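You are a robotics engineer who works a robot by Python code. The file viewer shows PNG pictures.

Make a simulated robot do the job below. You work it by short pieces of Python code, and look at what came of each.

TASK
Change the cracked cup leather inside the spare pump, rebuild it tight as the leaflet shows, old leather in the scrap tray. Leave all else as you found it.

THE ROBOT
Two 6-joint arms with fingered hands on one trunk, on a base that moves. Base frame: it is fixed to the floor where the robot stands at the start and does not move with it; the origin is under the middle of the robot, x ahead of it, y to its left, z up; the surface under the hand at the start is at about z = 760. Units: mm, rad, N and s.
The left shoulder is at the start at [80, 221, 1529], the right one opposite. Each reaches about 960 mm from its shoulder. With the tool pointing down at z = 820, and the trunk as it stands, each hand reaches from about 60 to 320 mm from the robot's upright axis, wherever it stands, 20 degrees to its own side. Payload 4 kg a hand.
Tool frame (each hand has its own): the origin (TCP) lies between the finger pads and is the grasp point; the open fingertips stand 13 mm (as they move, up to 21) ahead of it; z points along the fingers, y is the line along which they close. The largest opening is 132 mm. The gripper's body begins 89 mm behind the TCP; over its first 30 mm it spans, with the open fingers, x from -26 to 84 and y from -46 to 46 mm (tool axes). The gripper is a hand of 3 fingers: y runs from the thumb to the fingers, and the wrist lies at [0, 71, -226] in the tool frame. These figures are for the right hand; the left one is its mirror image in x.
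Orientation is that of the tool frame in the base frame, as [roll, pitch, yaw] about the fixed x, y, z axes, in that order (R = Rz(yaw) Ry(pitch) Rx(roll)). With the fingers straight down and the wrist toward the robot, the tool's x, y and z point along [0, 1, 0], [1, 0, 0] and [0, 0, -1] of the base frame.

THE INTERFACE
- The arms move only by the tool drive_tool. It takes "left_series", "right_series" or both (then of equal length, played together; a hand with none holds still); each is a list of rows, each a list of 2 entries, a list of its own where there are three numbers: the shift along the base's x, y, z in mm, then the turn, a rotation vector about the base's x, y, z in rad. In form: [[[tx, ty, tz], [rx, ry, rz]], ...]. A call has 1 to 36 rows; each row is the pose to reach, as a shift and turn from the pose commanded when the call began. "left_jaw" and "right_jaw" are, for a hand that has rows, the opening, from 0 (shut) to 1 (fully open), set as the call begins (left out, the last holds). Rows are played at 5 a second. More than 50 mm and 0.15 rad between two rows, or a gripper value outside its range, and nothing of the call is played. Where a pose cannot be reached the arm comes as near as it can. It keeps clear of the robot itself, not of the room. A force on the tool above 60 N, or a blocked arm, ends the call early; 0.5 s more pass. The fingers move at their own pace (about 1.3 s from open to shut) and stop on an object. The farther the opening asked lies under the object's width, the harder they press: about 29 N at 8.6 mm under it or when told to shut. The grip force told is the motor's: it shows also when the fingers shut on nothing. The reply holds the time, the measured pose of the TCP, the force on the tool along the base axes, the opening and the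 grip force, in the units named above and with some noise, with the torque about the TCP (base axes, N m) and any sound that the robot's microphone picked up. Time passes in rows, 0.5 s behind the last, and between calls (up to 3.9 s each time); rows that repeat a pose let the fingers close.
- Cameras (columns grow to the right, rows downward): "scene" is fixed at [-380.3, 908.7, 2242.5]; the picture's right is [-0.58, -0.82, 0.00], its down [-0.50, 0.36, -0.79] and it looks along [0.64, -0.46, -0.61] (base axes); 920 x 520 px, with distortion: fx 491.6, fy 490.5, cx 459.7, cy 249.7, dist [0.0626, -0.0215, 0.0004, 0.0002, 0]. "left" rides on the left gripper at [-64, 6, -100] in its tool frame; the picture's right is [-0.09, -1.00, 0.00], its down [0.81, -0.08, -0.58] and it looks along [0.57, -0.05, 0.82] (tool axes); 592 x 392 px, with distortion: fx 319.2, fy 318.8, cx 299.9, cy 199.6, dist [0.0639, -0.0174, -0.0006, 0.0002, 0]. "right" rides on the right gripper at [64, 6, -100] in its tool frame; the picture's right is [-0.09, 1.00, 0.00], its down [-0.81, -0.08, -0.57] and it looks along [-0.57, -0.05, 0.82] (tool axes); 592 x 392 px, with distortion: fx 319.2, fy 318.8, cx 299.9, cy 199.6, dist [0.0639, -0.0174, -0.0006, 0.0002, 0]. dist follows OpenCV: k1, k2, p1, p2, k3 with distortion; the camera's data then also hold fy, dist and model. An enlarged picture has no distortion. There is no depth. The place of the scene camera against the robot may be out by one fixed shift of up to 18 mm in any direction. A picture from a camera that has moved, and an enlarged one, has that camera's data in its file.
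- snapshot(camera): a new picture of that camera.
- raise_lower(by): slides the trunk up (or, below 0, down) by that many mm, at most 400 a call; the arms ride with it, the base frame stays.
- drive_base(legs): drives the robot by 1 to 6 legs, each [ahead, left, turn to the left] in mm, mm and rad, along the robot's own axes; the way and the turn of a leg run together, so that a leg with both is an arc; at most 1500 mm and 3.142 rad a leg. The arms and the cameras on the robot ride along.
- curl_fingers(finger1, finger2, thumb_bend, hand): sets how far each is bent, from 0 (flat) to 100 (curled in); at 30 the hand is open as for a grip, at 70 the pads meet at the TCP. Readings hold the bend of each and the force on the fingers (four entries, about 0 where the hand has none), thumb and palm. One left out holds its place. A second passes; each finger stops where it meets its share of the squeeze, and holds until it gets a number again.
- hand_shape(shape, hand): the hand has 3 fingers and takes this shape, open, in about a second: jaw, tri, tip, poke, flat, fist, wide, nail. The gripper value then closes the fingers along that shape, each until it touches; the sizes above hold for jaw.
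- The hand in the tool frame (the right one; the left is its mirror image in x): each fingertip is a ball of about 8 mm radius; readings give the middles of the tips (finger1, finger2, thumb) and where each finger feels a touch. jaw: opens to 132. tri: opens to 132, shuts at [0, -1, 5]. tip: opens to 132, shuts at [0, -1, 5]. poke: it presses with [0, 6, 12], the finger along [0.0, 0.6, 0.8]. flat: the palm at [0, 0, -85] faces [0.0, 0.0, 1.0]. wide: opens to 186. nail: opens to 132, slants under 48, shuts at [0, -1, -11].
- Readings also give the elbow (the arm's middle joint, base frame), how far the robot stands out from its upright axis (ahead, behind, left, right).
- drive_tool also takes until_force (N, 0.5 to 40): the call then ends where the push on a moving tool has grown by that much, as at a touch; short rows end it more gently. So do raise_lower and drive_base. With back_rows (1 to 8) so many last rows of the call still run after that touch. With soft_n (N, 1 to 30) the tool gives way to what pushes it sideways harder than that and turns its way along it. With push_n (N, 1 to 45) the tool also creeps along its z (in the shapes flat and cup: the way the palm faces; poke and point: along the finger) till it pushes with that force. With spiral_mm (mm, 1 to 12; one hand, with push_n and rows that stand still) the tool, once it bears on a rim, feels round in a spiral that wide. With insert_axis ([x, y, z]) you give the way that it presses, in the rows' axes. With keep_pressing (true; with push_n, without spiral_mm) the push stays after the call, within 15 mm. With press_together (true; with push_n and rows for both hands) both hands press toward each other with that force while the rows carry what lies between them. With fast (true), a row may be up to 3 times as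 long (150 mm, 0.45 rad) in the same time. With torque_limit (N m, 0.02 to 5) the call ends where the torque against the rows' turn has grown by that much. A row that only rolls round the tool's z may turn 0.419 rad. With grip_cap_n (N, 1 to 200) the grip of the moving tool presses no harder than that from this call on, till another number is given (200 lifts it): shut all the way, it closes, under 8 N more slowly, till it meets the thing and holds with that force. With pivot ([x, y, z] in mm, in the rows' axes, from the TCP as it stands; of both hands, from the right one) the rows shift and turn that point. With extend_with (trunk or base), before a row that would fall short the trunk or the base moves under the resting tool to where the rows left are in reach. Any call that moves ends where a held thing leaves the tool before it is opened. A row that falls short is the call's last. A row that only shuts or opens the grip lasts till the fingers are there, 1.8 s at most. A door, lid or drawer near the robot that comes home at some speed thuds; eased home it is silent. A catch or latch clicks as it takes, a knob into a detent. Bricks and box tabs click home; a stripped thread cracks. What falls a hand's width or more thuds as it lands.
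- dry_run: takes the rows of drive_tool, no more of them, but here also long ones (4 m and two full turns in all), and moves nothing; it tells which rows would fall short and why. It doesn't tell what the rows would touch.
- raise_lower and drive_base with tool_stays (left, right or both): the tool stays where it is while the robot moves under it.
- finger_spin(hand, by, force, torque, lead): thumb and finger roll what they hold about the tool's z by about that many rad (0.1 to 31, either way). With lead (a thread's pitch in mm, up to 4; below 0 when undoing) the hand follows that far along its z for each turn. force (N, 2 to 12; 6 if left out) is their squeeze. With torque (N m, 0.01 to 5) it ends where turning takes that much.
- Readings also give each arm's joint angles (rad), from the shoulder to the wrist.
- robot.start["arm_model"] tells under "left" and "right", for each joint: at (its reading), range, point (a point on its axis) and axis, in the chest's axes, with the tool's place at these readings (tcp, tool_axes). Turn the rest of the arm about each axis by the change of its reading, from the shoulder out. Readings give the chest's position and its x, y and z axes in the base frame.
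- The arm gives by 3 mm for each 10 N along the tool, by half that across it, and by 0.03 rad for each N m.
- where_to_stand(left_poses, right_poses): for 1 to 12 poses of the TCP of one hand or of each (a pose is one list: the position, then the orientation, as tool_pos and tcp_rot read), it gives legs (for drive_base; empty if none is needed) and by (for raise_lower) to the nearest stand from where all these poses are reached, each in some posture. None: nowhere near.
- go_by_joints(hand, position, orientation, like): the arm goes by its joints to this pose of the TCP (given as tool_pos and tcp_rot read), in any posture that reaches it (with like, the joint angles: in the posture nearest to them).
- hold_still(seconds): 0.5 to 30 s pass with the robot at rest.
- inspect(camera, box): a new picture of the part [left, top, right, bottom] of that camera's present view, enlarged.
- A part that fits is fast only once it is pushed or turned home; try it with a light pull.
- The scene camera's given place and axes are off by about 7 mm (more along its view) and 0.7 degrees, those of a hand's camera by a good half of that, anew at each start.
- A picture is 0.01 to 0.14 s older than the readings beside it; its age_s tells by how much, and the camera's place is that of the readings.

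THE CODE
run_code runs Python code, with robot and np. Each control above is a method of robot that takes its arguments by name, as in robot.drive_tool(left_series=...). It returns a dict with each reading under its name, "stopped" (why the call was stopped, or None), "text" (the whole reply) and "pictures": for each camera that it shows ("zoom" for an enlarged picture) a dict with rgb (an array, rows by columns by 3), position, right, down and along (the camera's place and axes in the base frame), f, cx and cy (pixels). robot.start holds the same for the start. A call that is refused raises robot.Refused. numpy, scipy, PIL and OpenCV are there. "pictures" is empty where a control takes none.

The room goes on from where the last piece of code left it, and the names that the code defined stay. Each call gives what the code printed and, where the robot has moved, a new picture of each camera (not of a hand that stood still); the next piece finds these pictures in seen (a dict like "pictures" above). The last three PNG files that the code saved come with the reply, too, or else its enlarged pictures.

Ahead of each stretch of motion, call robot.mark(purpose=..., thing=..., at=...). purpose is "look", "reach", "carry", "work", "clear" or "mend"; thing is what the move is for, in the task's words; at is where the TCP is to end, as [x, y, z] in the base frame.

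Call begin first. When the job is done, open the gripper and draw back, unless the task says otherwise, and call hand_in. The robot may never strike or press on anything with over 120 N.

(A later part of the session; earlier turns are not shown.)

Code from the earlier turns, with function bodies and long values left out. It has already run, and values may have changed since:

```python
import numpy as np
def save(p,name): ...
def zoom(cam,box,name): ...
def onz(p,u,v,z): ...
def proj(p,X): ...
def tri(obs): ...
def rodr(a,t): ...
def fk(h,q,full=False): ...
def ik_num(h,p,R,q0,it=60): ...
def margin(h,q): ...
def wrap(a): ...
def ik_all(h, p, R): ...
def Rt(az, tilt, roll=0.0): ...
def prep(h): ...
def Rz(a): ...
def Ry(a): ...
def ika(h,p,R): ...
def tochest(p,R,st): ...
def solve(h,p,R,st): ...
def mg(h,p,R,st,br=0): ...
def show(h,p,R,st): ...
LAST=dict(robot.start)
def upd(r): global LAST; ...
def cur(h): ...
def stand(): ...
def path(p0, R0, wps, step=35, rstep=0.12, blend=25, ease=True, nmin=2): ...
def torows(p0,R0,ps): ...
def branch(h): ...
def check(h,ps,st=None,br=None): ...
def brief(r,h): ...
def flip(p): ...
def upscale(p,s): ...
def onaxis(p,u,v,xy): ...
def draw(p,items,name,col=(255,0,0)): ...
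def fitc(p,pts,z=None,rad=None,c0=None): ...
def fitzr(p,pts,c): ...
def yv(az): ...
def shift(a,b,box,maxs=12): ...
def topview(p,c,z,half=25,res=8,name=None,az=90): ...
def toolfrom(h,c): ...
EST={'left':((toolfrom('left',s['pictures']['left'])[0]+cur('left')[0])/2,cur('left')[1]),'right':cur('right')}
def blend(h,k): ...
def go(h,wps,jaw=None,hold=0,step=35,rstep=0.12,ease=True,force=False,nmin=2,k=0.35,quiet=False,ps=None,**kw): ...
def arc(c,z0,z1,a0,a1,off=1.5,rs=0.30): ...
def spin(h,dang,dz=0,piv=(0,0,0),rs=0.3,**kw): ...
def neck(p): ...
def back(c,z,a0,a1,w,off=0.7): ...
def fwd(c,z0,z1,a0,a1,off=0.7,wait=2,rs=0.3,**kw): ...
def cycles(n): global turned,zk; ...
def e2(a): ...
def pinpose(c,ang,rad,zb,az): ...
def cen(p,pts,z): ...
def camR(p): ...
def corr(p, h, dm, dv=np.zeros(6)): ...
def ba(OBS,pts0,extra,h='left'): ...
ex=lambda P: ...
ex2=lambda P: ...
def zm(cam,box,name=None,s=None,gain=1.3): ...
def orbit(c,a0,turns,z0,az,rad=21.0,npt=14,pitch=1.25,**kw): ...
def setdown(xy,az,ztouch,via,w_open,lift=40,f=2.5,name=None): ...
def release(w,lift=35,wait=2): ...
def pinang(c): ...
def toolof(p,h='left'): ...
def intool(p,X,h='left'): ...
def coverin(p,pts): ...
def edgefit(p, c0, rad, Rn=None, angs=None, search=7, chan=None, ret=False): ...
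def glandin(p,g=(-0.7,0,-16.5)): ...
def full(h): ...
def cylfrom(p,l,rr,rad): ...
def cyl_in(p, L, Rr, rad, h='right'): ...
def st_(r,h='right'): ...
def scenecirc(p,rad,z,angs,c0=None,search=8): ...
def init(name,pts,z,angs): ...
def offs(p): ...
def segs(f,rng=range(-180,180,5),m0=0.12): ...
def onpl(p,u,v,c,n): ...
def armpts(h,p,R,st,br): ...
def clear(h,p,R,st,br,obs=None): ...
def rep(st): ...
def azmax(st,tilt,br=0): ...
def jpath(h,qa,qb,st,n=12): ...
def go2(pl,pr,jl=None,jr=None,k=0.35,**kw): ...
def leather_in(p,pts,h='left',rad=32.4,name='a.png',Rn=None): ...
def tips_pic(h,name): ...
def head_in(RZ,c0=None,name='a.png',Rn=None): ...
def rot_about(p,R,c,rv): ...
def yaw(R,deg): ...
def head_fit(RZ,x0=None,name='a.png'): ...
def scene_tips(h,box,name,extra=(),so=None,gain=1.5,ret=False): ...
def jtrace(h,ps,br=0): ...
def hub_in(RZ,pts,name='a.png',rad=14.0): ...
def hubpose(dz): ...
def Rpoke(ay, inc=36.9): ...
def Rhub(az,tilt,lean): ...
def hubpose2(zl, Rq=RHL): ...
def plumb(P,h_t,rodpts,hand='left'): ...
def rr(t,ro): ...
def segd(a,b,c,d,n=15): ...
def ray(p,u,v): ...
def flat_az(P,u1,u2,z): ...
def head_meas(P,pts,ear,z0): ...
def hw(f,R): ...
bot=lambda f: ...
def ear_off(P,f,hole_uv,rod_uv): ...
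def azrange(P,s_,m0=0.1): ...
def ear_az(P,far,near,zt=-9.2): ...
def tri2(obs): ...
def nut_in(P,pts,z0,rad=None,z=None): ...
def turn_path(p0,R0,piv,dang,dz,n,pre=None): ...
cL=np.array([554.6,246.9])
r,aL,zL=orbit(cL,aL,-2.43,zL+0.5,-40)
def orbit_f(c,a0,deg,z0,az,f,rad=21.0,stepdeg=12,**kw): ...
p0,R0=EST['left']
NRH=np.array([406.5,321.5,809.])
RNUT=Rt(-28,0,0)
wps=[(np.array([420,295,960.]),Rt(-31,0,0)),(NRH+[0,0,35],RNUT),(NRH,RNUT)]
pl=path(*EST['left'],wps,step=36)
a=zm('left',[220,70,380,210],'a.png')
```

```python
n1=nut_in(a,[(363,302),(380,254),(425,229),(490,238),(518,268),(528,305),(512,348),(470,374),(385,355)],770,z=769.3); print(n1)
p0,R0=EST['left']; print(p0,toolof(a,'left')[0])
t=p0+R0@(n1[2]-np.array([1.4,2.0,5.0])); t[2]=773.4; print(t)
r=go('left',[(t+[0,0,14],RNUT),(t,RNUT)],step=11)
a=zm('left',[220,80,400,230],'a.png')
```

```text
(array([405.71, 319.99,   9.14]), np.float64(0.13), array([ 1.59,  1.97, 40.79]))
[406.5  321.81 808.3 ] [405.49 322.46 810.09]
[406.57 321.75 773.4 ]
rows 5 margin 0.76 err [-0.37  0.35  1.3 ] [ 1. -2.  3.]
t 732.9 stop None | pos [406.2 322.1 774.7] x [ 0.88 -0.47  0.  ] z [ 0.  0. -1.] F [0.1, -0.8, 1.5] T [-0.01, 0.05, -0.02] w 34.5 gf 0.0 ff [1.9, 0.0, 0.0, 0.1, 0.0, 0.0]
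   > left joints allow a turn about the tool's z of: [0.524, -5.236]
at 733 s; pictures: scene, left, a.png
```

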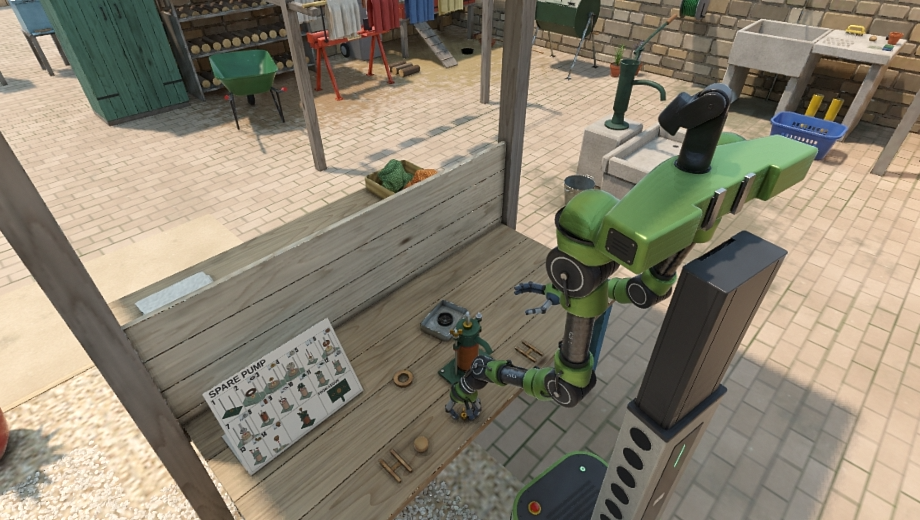

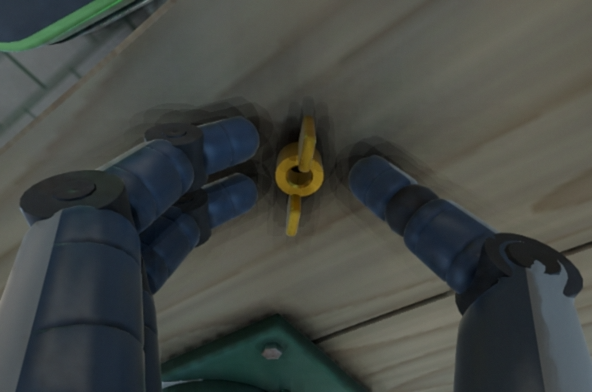

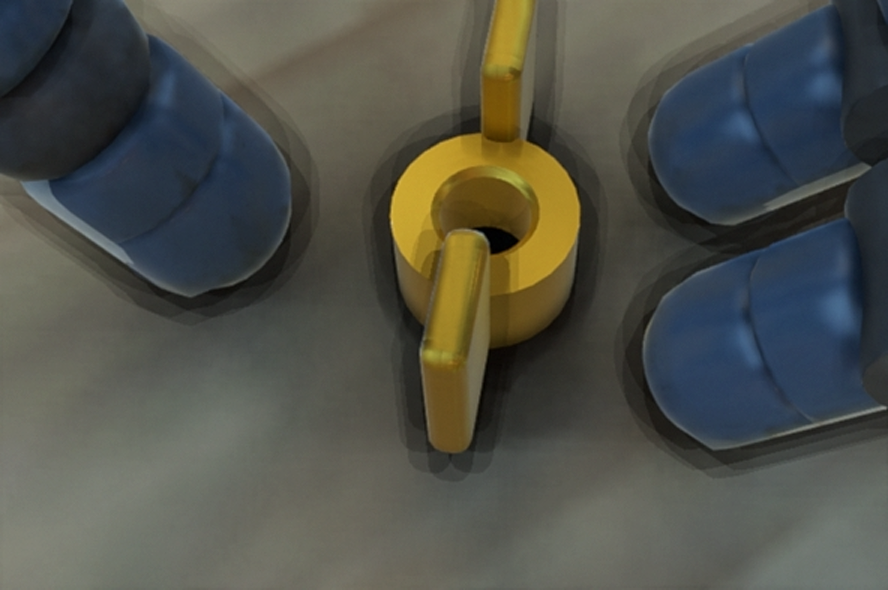

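```python
p0,R0=EST['left']
r=go('left',None,ps=[(p0+[0,0,-0.7],RNUT)]*5,jaw=0,grip_cap_n=11); st_(r,'left')
p0,R0=EST['left']
robot.mark(purpose='carry', thing='wing nut', at=[577,135,1007])
r=go('left',[(p0+[0,0,32],RNUT)],step=9)
NU1=zm('left',[220,80,400,230],'a.png')
```

```text
rows 5 margin 0.76 err [0.66 0.13 1.64] [ 3. -3.  3.]
t 734.4 stop None | pos [407.1 322.  774.8] x [ 0.88 -0.47  0.  ] z [ 0.  0. -1.] F [1.0, 0.0, 3.8] T [-0.01, 0.03, -0.01] w 10.2 gf 11.2 ff [4.7, 2.1, 0.1, 0.0, 5.5, 0.0]
   > left joints allow a turn about the tool's z of: [0.524, -5.236]
   tips [[-12.2, 13.2, 5.0], [12.4, 12.6, 5.5], [0.5, -12.8, 3.9]] mean [0.0, 0.25, 4.74]
rows 5 margin 0.78 err [-0.67  0.68  0.17] [2. 0. 3.]
t 735.9 stop None | pos [406.  322.6 805.9] x [ 0.88 -0.47 -0.  ] z [-0.  0. -1.] F [0.1, -0.2, -0.1] T [0.01, -0.01, 0.01] w 10.5 gf 7.3 ff [3.4, 3.9, 0.0, 0.0, 6.8, 0.0]
   > left joints allow a turn about the tool's z of: [0.524, -5.411]
at 736 s; pictures: scene, left, a.png
```

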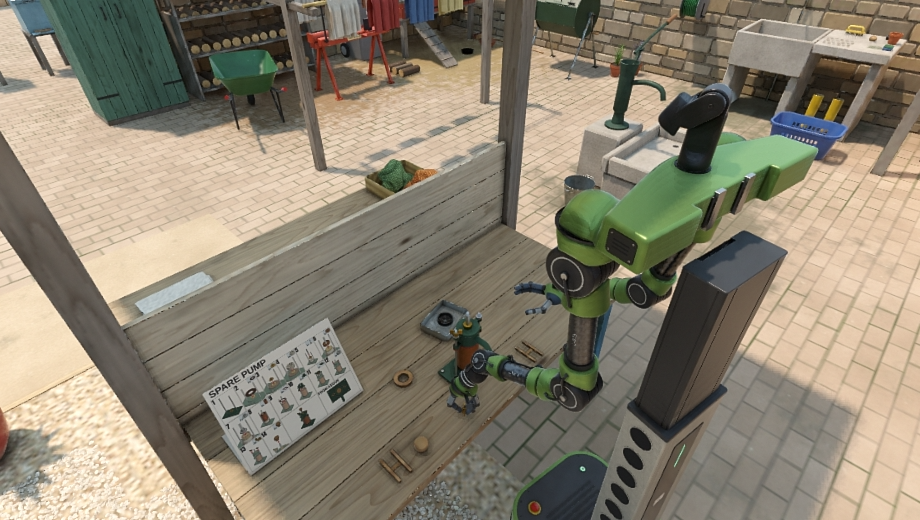

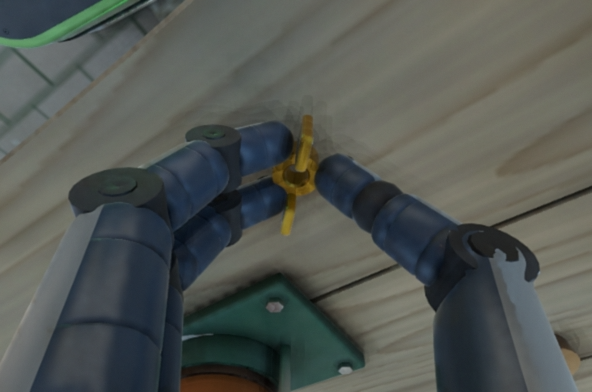

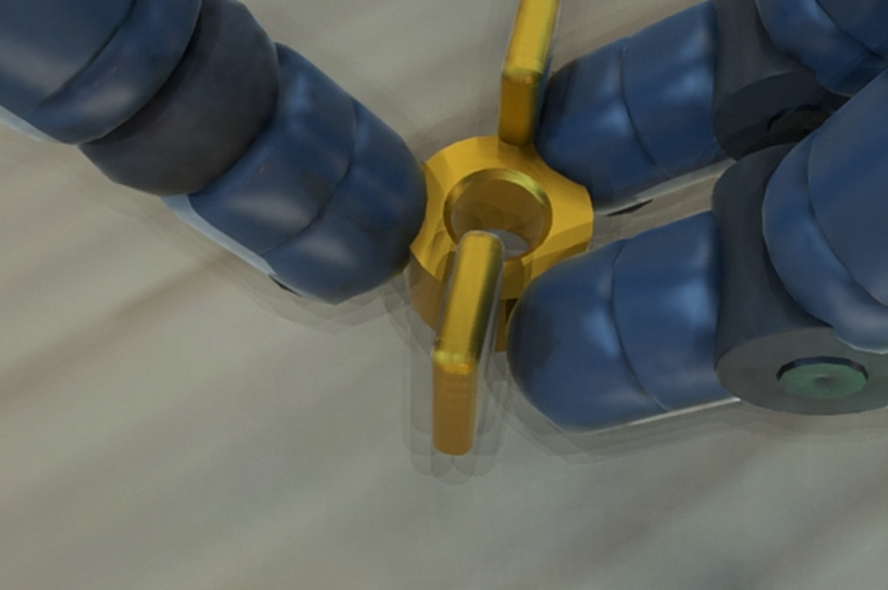

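```python
tp,tR=toolof(NU1,'left')
NIN=tR.T@(np.array(onz(NU1,498,214,tp[2]-5.4))-tp); print(NIN)
RN0=Rt(-27,0,0)
cR=np.array([576.7,132.6])
hov=np.r_[cR-(RN0@NIN)[:2],1027.]; print(hov)
wps=[(np.array([415,300,930.]),RN0),(np.array([470,190,1050.]),RN0),(np.array([545,128,1058.]),RN0),(hov+[-2,-1,18],RN0),(hov,RN0)]
pl=path(*EST['left'],wps,step=32); print(np.round(check('left',pl),2))
def mind(p,R):
    pts=[p+R@np.array(v) for v in [(0,-15,3),(0,-35,-15),(0,-55,-38),(12,15,3),(12,50,-35),(-12,50,-35),(20,2,5),(-20,2,5),(0,2,15)]]
    obs=[np.array([565,190,z]) for z in (990,1020,1051)]+[np.array([554,247,1010]),np.array([576,133,1006])]+[np.array([x,190-(565-x)*0.19,961 if x>495 else 950]) for x in (520,500,480,470)]
    return round(min(np.linalg.norm(a-b) for a in pts for b in obs))
print([mind(p,R) for p,R in pl])
d=robot.dry_run(left_series=torows(*EST['left'],pl))['text']; print(d)
if 'every row' in d:
    r=go('left',None,ps=pl)
    NU2=zm('left',[230,70,380,210],'a.png')
    b=zm('scene',[465,300,492,330],'b.png')
    c=zm('right',[275,50,335,120],'c.png')
```

```text
[0.62 3.47 5.39]
[ 577.72  135.97 1027.  ]
[0.92 0.89 0.87 0.81 0.72 0.68 0.61 0.52 0.43 0.35 0.3  0.28 0.26 0.27 0.33 0.37]
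[155, 135, 118, 107, 99, 87, 76, 68, 67, 76, 70, 48, 34, 35, 21, 6]
every row is in reach
left fingertips at the last pose, as now bent (base frame): [[561.0, 130.0, 1021.0], [583.0, 119.0, 1021.0], [584.0, 147.0, 1023.0]]
rows 16 margin 0.26 err [-0.32  0.13 -0.3 ] [-1.  2.  2.]
t 739.6 stop None | pos [ 577.4  136.1 1026.7] x [ 0.89 -0.45 -0.  ] z [-0. -0. -1.] F [-0.2, -0.3, 0.0] T [-0.02, -0.02, 0.01] w 10.1 gf 7.2 ff [3.4, 4.7, 0.1, 0.0, 6.7, 0.1]
   > left joints allow a turn about the tool's z of: [1.047, -0.524]
at 740 s; pictures: scene, left, a.png, b.png, c.png
```

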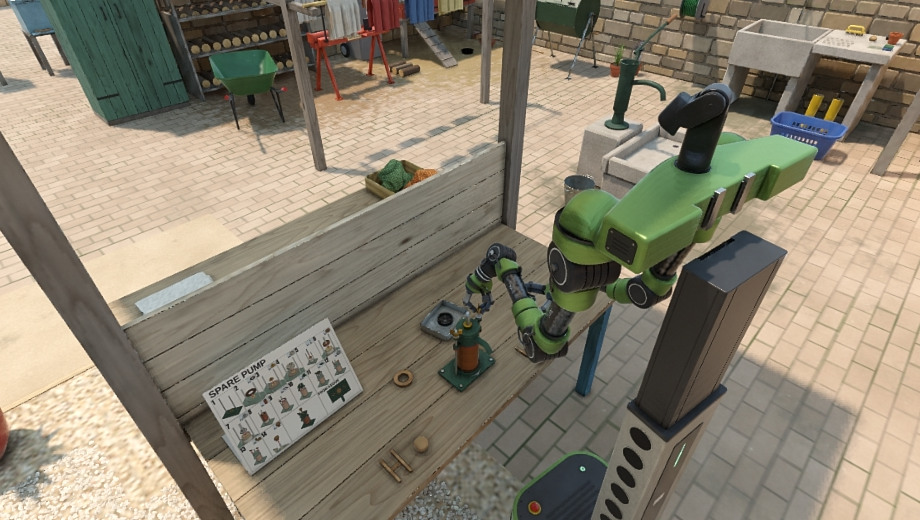

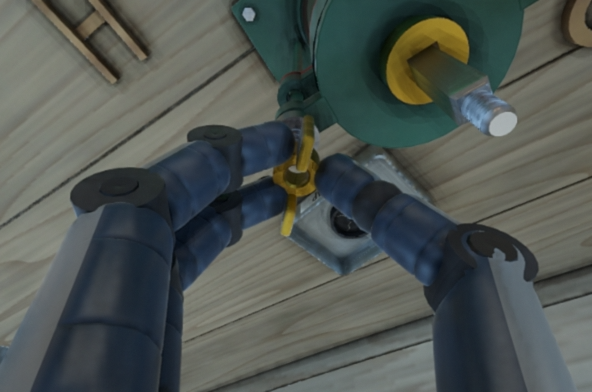

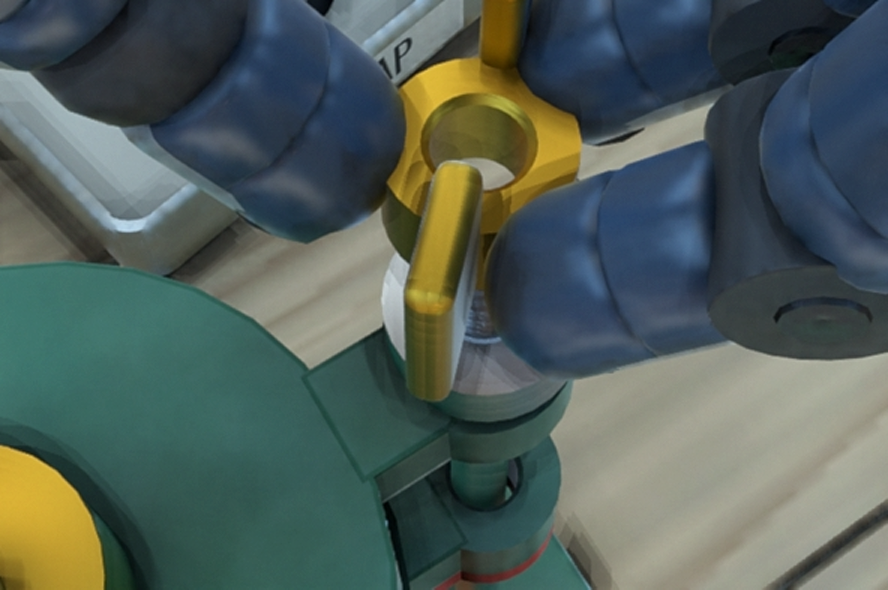

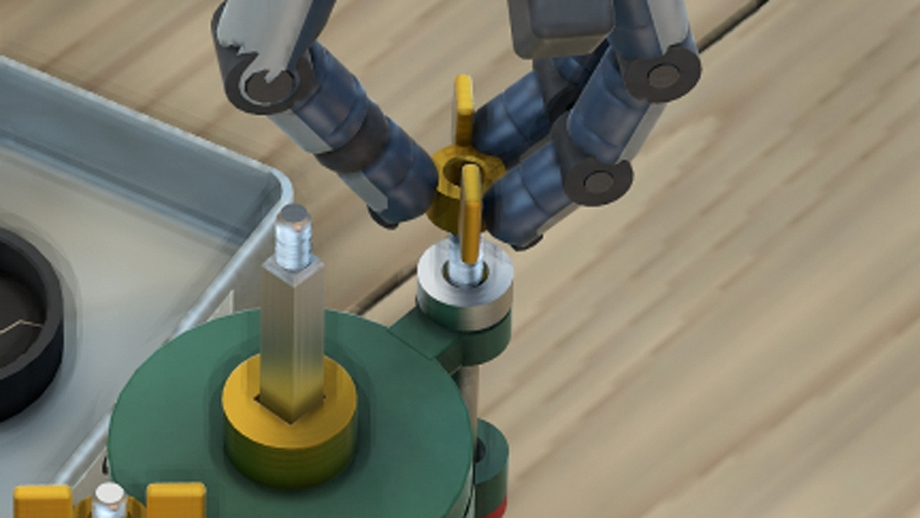

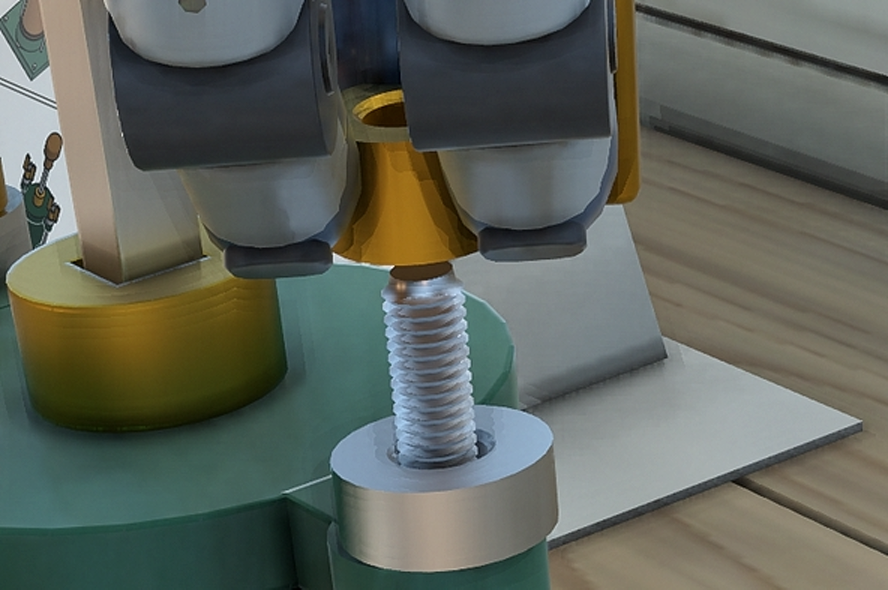

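```python
p0,R0=EST['left']; print(p0)
q=p0[:2]+[0.1,-1.6]
ps=[(np.r_[q,z],RN0) for z in (1025.5,1023.5,1021.5,1020,1018,1015,1012,1009.5,1007.5,1006,1004.5,1003)]
r=go('left',None,ps=ps,until_force=2.5)
NU4=zm('left',[230,70,380,210],'a.png')
c=zm('right',[275,50,335,120],'c.png')
```

```text
[ 577.61  136.01 1026.89]
rows 12 margin 0.37 err [ 0.59  0.19 10.7 ] [-0.  3.  2.]
t 741.6 stop stopped in row 8 (left hand): the force on the tool changed by as much as was asked; the commanded pose now lies on the row's line, as far along as the tool got | pos [ 578.3  134.6 1013.7] x [ 0.89 -0.45 -0.  ] z [-0. -0. -1.] F [-2.7, 1.8, 0.1] T [0.01, 0.01, -0.03] w 10.0 gf 9.4 ff [4.5, 4.5, 0.0, 0.1, 8.3, 0.0]
   > left joints allow a turn about the tool's z of: [1.047, -0.698]
   > stopped in row 8 (left hand): the force on the tool changed by as much as was asked; the commanded pose now lies on the row's line, as far along as the tool got
at 742 s; pictures: scene, left, a.png, c.png
```

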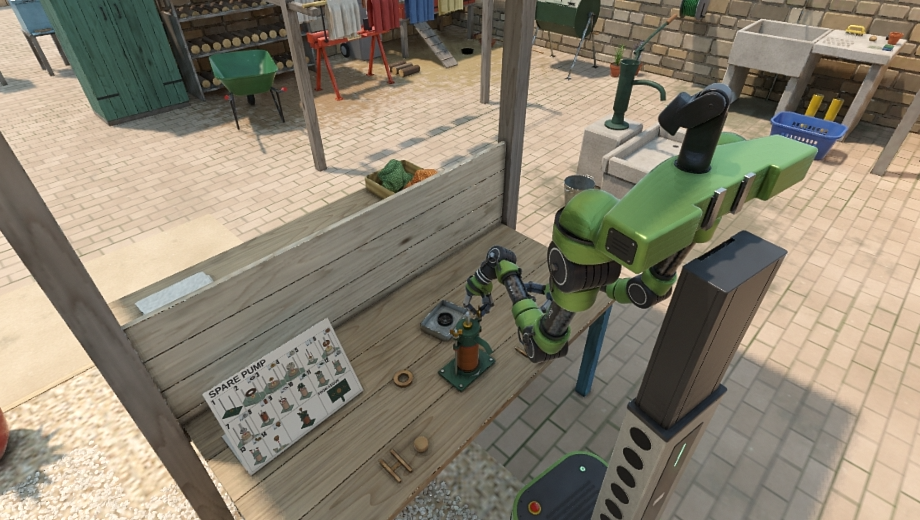

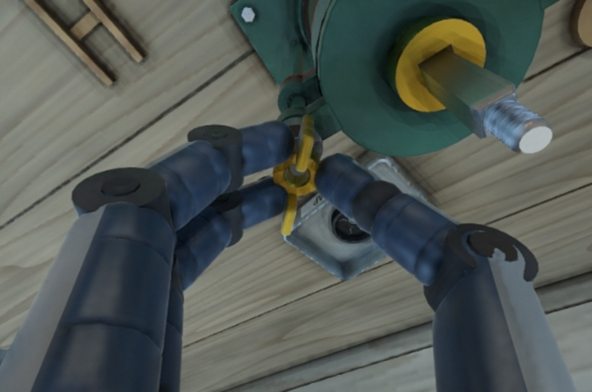

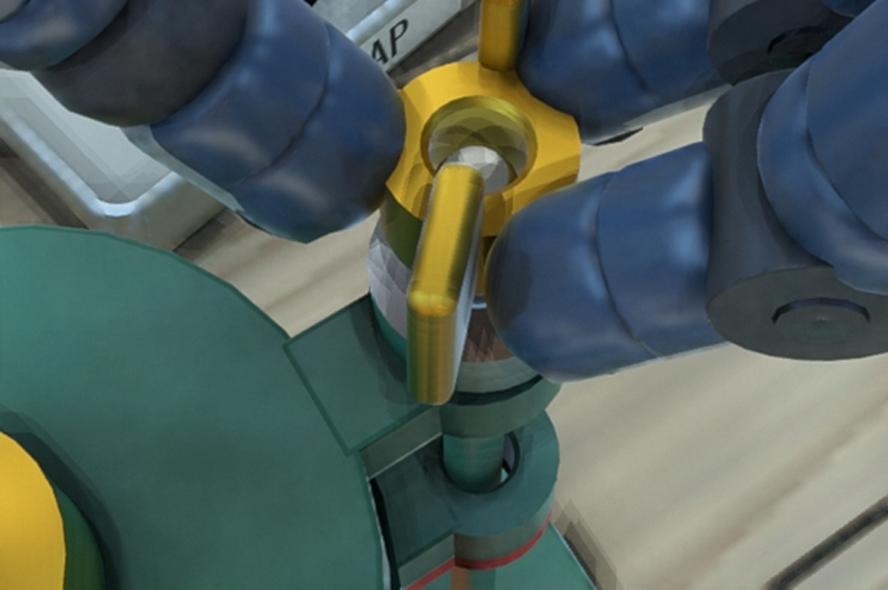

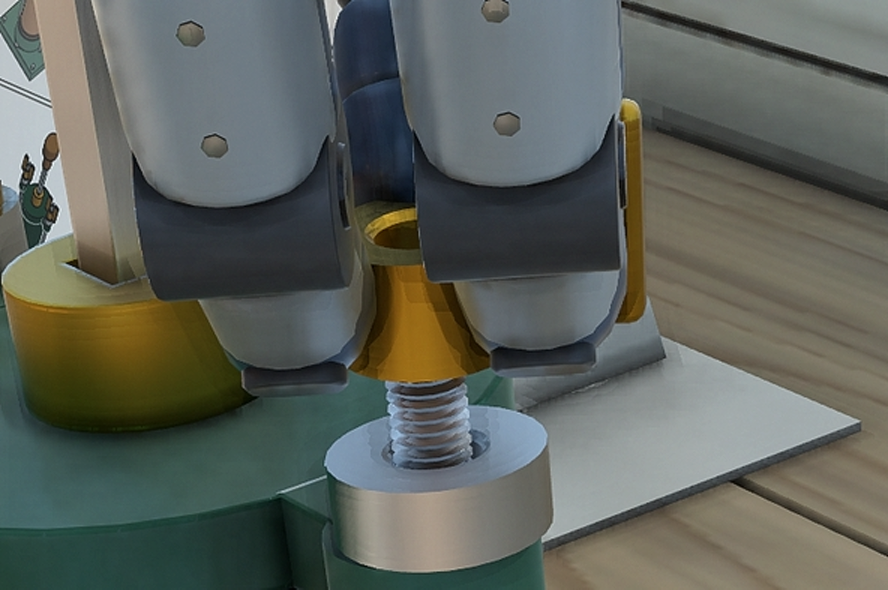

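```python
p0,R0=EST['left']; print(p0)
q=p0[:2]+[-0.8,0.5]
r=go('left',None,ps=[(np.r_[q,z],RN0) for z in (1012.5,1010.5,1008.5,1007,1006,1005.5,1005.5)]); st_(r,'left')
NU4=zm('left',[230,70,380,210],'a.png')
c=zm('right',[275,50,335,120],'c.png')
```

```text
[ 578.3  134.6 1013.7]
rows 7 margin 0.40 err [-0.6 -0.8  1.7] [-1.  2.  2.]
t 743.1 stop None | pos [ 576.9  134.3 1007.2] x [ 0.89 -0.45 -0.  ] z [-0. -0. -1.] F [-0.3, 0.5, 0.4] T [0.05, -0.02, -0.02] w 9.0 gf 8.1 ff [3.3, 4.2, 0.0, 0.1, 7.2, 0.0]
   > left joints allow a turn about the tool's z of: [1.047, -0.698]
   tips [[-11.8, 12.0, 5.6], [11.6, 12.5, 4.7], [-0.2, -13.5, 4.3]] mean None
at 743 s; pictures: scene, left, a.png, c.png
```

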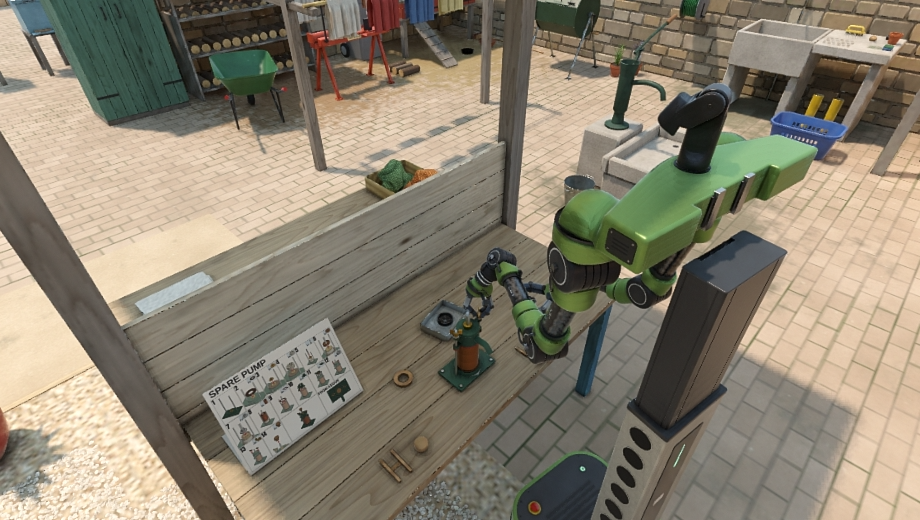

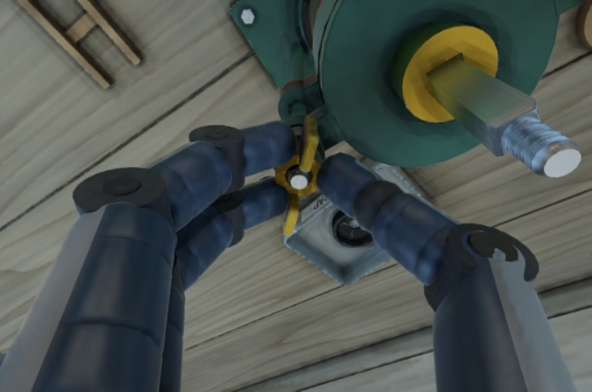

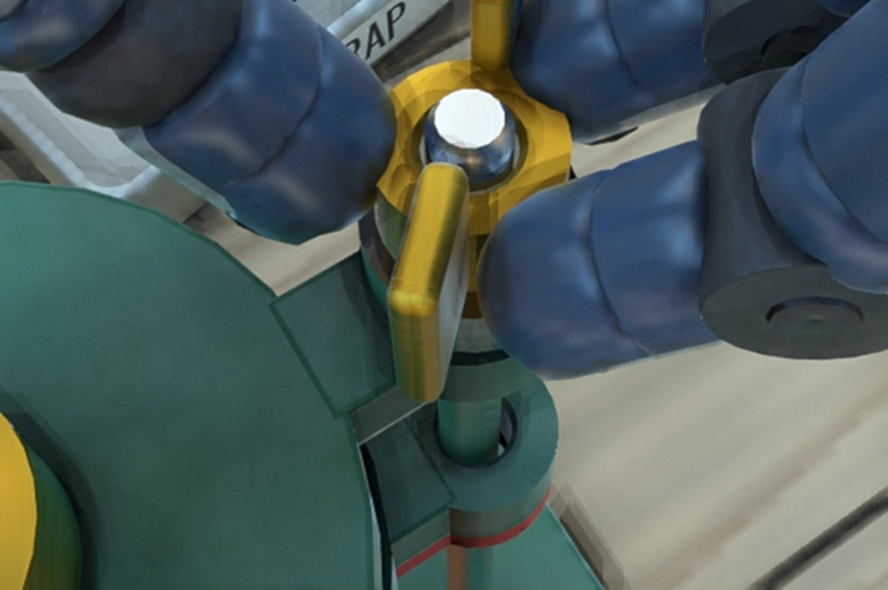

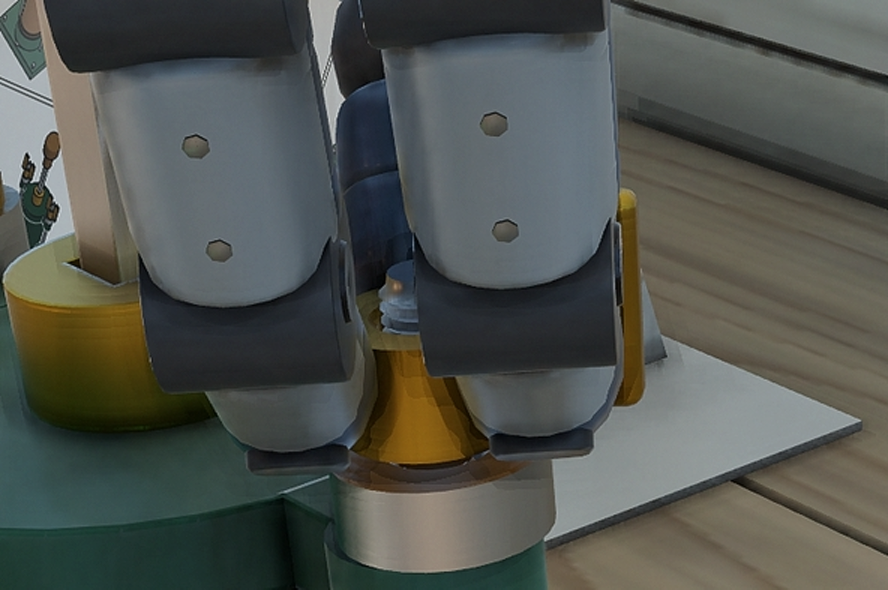

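```python
p0,R0=EST['left']; print(p0)
robot.mark(purpose='work', thing='wing nut', at=list(p0))
ps=turn_path(p0,RN0,(0.4,2.2,0),-55,-0.2,8,pre=np.array([0,0,-0.8]))
print(np.round(check('left',ps),2))
r=go('left',None,ps=ps+[ps[-1]]); st_(r,'left')
NU5=zm('left',[230,70,380,210],'a.png')
c=zm('right',[275,50,335,120],'c.png')
```

```text
[ 577.29  134.82 1006.1 ]
[0.41 0.46 0.54 0.62 0.69 0.67 0.53 0.37 0.28]
rows 10 margin 0.28 err [ 0.73 -0.48  1.  ] [-9. -3. -4.]
t 745.4 stop None | pos [ 579.5  132.9 1006.1] x [ 0.14 -0.99  0.01] z [ 0.   -0.01 -1.  ] F [1.0, 0.7, 1.2] T [0.01, 0.0, 0.02] w 10.8 gf 10.9 ff [6.2, 7.9, 0.1, 0.0, 9.3, 0.0]
   > left joints allow a turn about the tool's z of: [0.175, -1.571]
   tips [[-11.8, 12.0, 5.6], [11.9, 11.2, 3.6], [0.0, -12.3, 3.3]] mean None
at 745 s; pictures: scene, left, a.png, c.png
```

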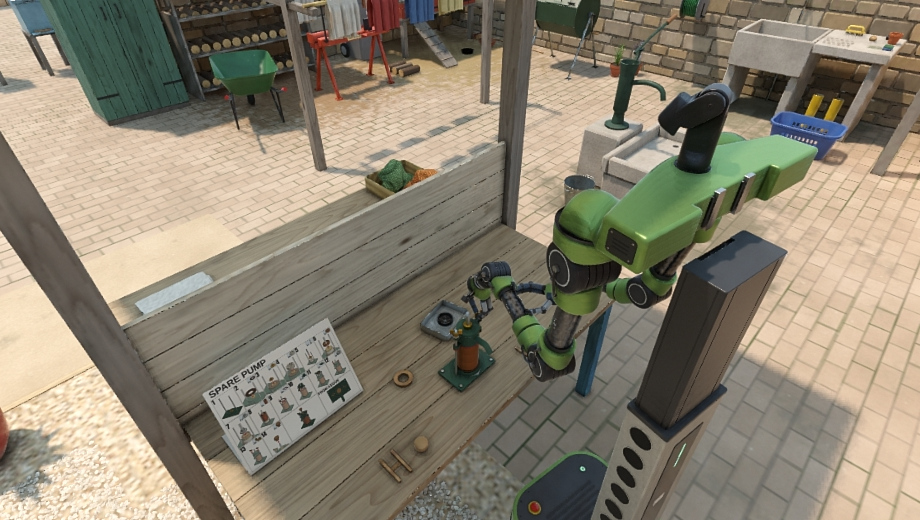

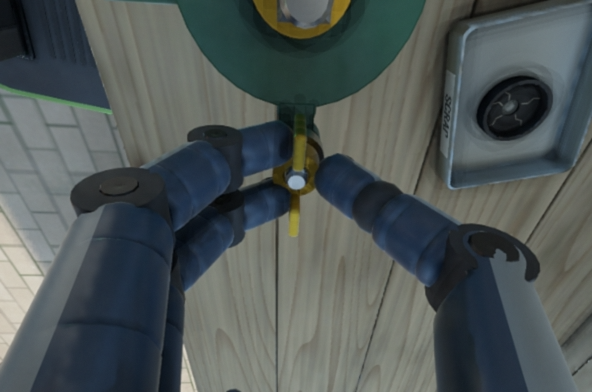

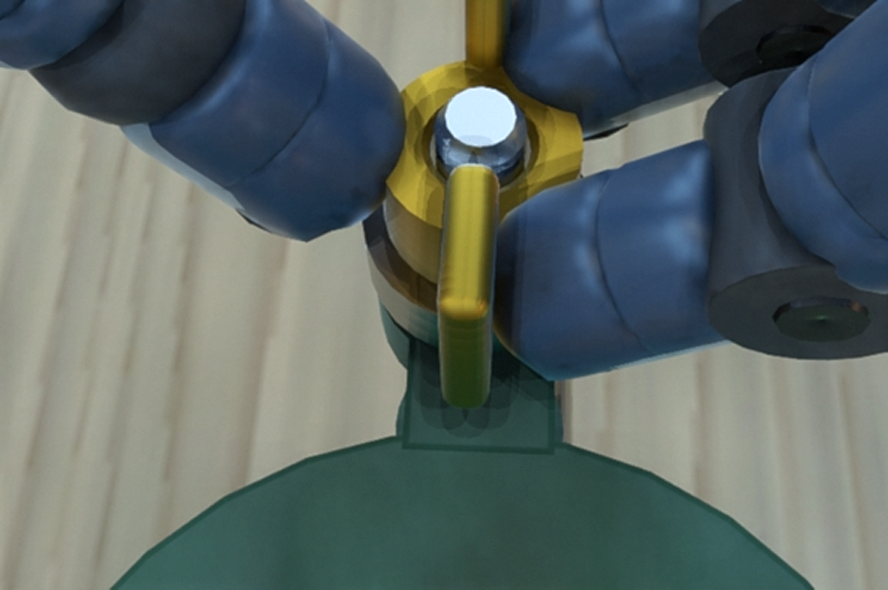

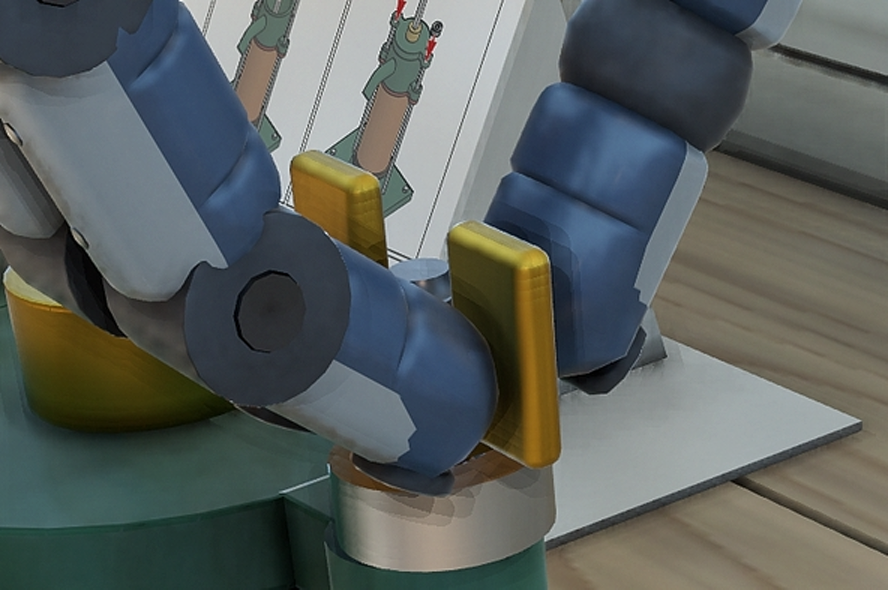

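```python
p0,R0=EST['left']
cR=np.array([576.6,132.5]); AZR=-68
pe,Re=pinpose(cR,15,22,1005.5,AZR); print(pe)
ps=[(p0+[0,0,0.8],R0)]*2+list(path(p0+[0,0,0.8],R0,[(pe,Re)],step=10,rstep=0.12))
test=[pinpose(cR,a_,21,1002,AZR) for a_ in range(15,-345,-26)]
print(np.round(check('left',test),2)); d=robot.dry_run(left_series=torows(*EST['left'],test))['text']; print(d)
if 'every row' in d:
    r=go('left',None,ps=ps,jaw=98/132)
    print(pinang(cR))
    RN_A=zm('right',[270,60,335,135],'a.png')
    r,aR,zR=orbit(cR,15,-2.21,1005.5,AZR,pitch=1.4)
    print(pinang(cR),aR%360,zR)
    RN_B=zm('right',[270,60,335,135],'b.png')
    c=zm('scene',[450,305,495,345],'c.png')
```

```text
[ 544.07  116.47 1009.2 ]
[0.62 0.64 0.67 0.69 0.7  0.7  0.7  0.68 0.66 0.63 0.61 0.6  0.6  0.61]
every row is in reach
left fingertips at the last pose, as now bent (base frame): [[524.0, 130.0, 1001.0], [533.0, 108.0, 1002.0], [550.0, 128.0, 1003.0]]
rows 7 margin 0.27 err [-0.07 -1.07  0.3 ] [-4. -3.  1.]
t 748.5 stop None | pos [ 544.   115.4 1009.5] x [ 0.38 -0.93  0.01] z [ 0. -0. -1.] F [-0.3, 0.0, 0.3] T [-0.04, 0.03, 0.03] w 97.3 gf 0.0 ff [0.1, 0.1, 0.1, 0.0, 0.0, 0.0]
   > left joints allow a turn about the tool's z of: [0.524, -1.222]
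(np.float64(14.158269588013162), np.float64(22.07982728035245), np.float64(1005.8902199859425))
rows 31 margin 0.59 err [0.17 0.12 0.99] [ 3.  1. -0.]
t 755.3 stop None | pos [ 533.3   92.6 1007.1] x [ 0.37 -0.93 -0.  ] z [-0.  0. -1.] F [1.6, 2.1, 0.3] T [0.01, -0.01, 0.03] w 99.4 gf 0.0 ff [0.0, 0.1, 0.0, 0.0, 1.9, 0.0]
   > left joints allow a turn about the tool's z of: [0.524, -1.222]
(np.float64(304.99313472356295), np.float64(21.83149314888376), np.float64(1003.0340782255611)) 299.4 1002.406
at 757 s; pictures: scene, left, a.png, b.png, c.png
```

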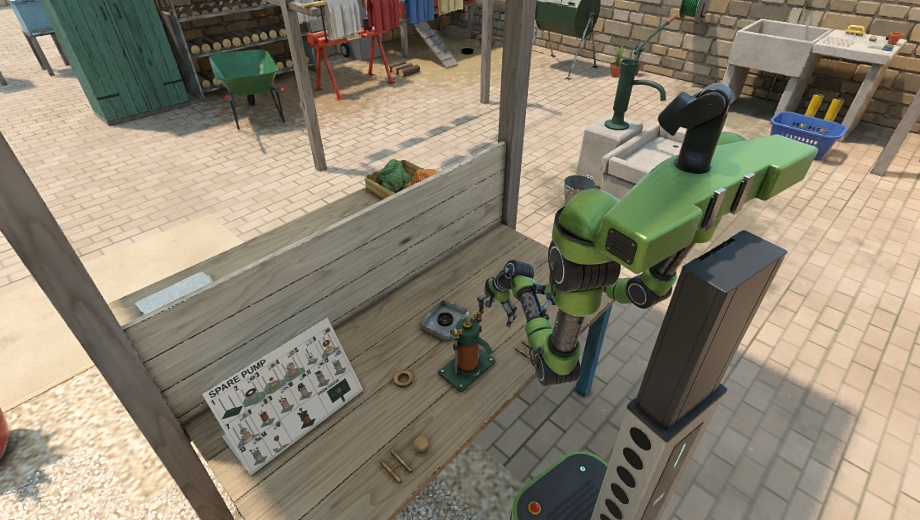

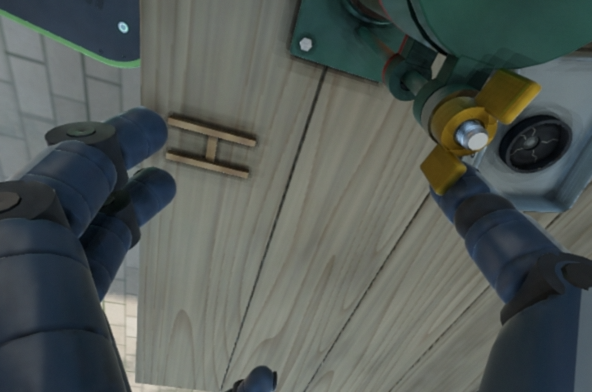

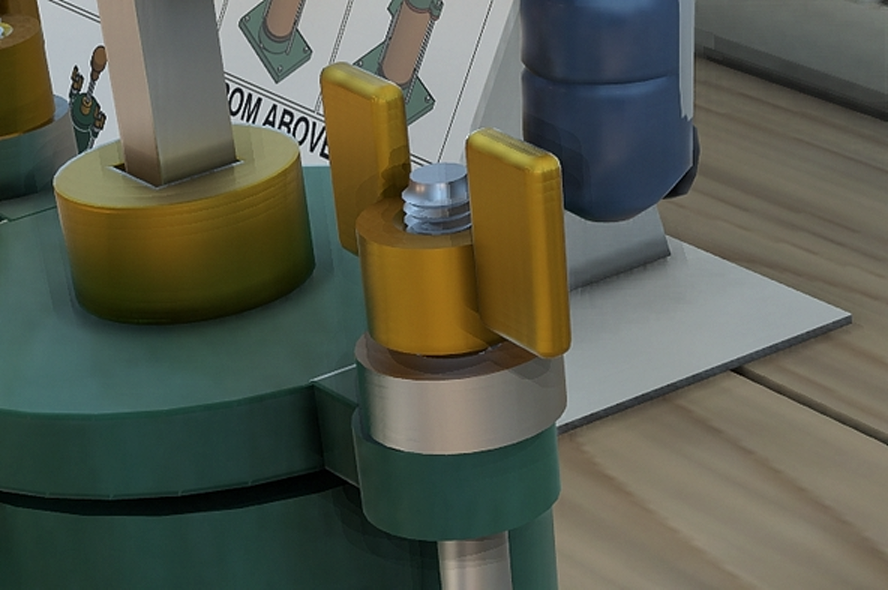

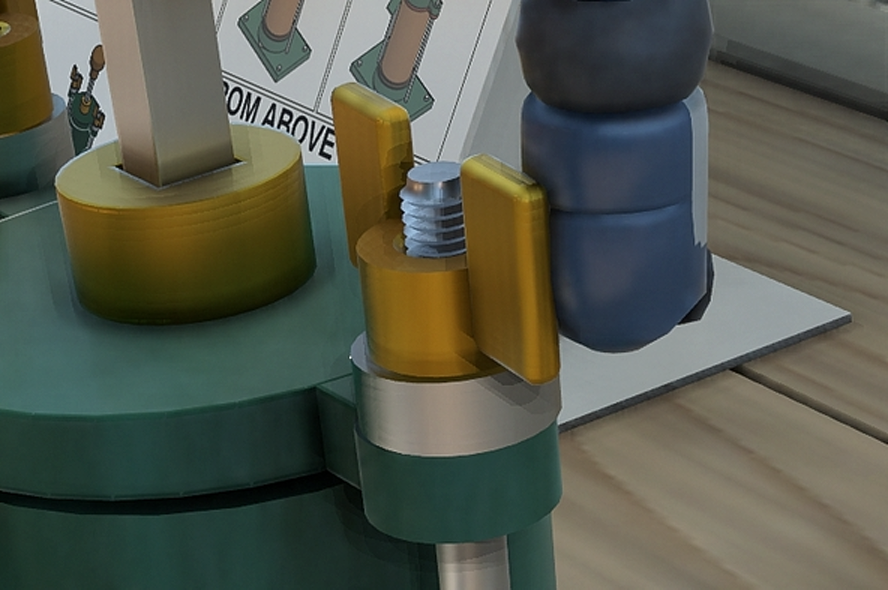

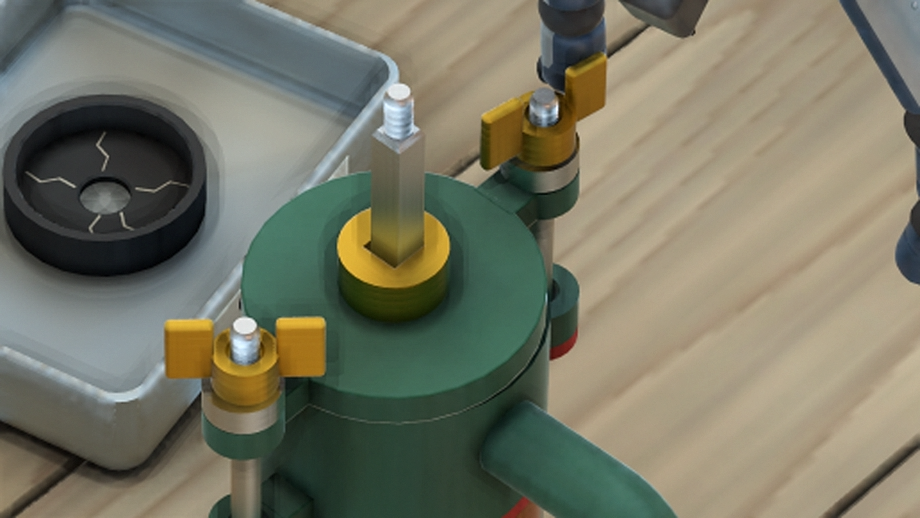

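```python
r=orbit_f(cR,aR,-540,1001.5,AZR,7,stepdeg=22.5); aR-=540
print(pinang(cR),aR%360); print(LAST['left_finger forces'])
RN_B=zm('right',[270,60,335,135],'b.png')
c=zm('scene',[450,305,495,345],'c.png')
```

```text
rows 24 margin 0.59 err [-0.51  0.23 -1.9 ] [ 3.  5. -1.]
t 770.4 stop None | pos [ 512.   129.3 1003.3] x [ 0.37 -0.93 -0.01] z [-0.01  0.   -1.  ] F [-2.6, -1.9, 0.2] T [-0.02, 0.02, 0.0] w 97.7 gf 0.0 ff [0.0, 0.0, 0.0, 0.0, 2.7, 0.1]
   > left joints allow a turn about the tool's z of: [0.349, -1.222]
(np.float64(123.56046275449489), np.float64(21.014530992637376), np.float64(998.7926625181606)) 119.40000000000009
[0.0, 0.0, 0.0, 0.0, 2.7, 0.1]
at 770 s; pictures: scene, left, b.png, c.png
```

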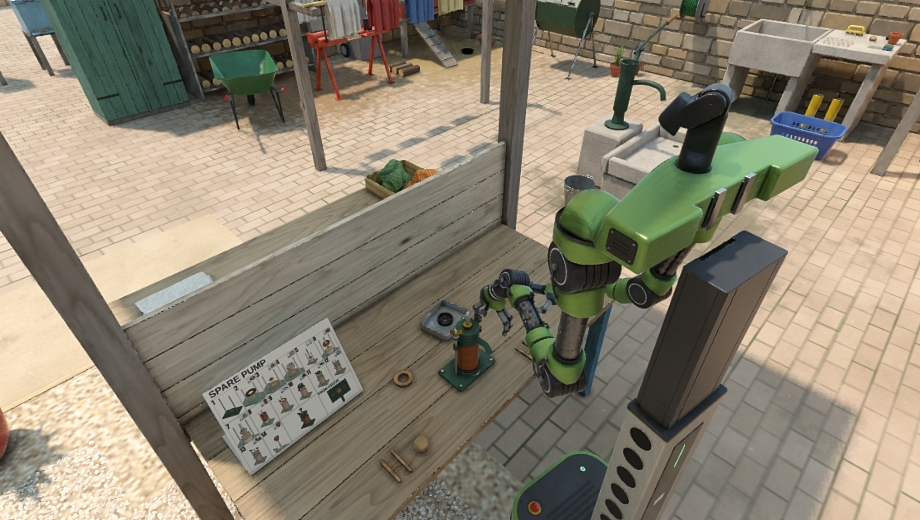

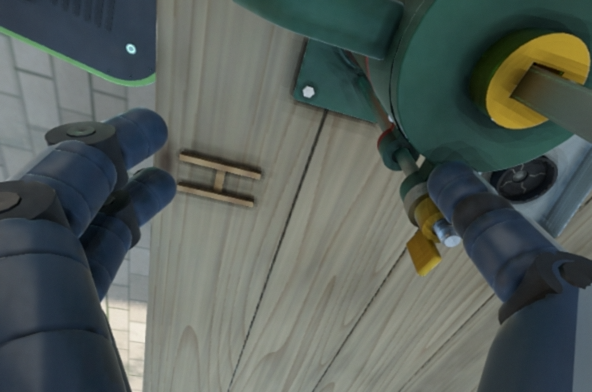

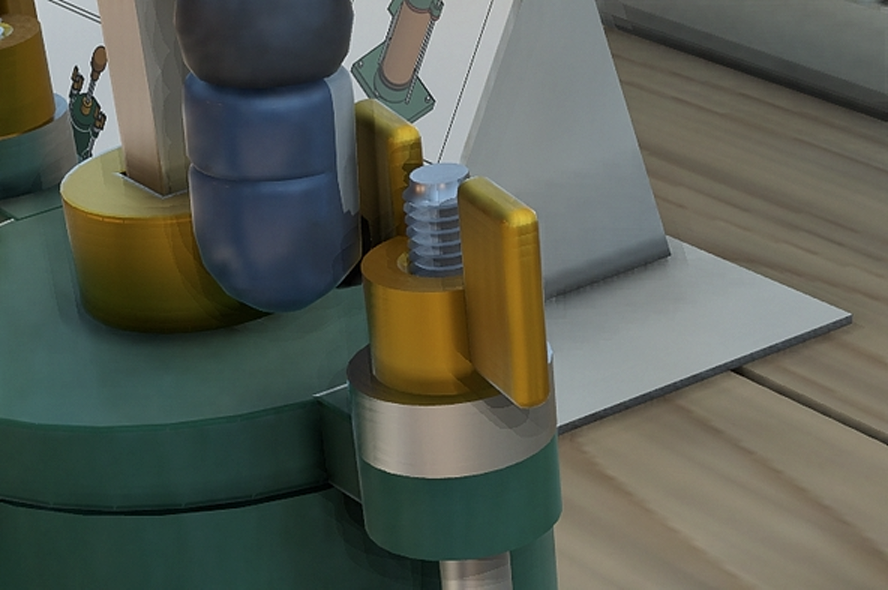

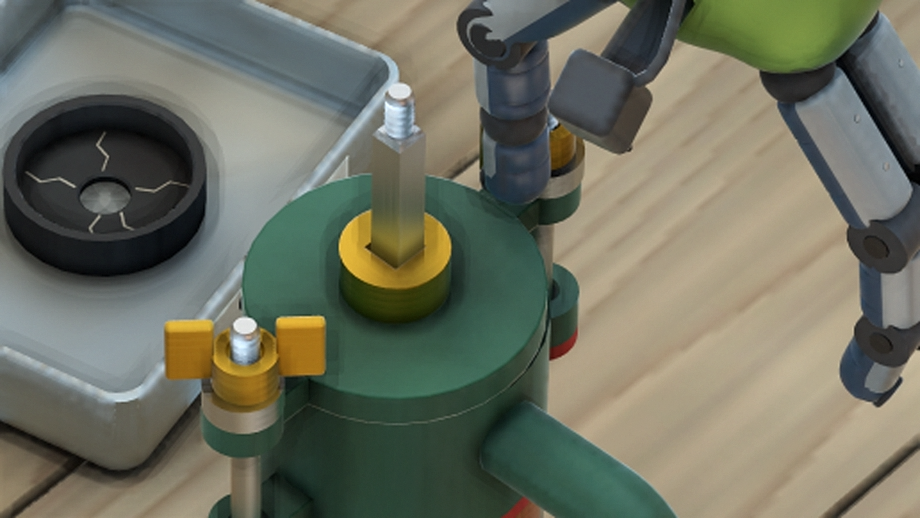

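```python
r=orbit_f(cR,aR,-180,1001.,AZR,8,stepdeg=15); aR-=180
print(pinang(cR),aR%360); print(LAST['left_finger forces'])
RN_B=zm('right',[270,60,335,135],'b.png')
c=zm('scene',[450,305,495,345],'c.png')
```

```text
rows 12 margin 0.60 err [4.67 5.92 1.1 ] [ 1. -2. 14.]
t 774.1 stop stopped in row 12 (left hand): the force on the tool changed by as much as was asked; the commanded pose now lies on the row's line, as far along as the tool got | pos [ 537.8   98.4 1005.8] x [ 0.39 -0.92  0.  ] z [ 0.  0. -1.] F [4.5, 5.6, 1.4] T [0.02, -0.01, 0.14] w 98.5 gf 0.1 ff [0.0, 0.0, 0.0, 0.1, 5.7, 0.0]
   > left joints allow a turn about the tool's z of: [0.524, -1.222]
   > stopped in row 12 (left hand): the force on the tool changed by as much as was asked; the commanded pose now lies on the row's line, as far along as the tool got
(np.float64(320.22368831290714), np.float64(19.38652317389478), np.float64(1001.4501295988342)) 299.4000000000001
[0.0, 0.0, 0.0, 0.1, 5.7, 0.0]
at 774 s; pictures: scene, left, b.png, c.png
```

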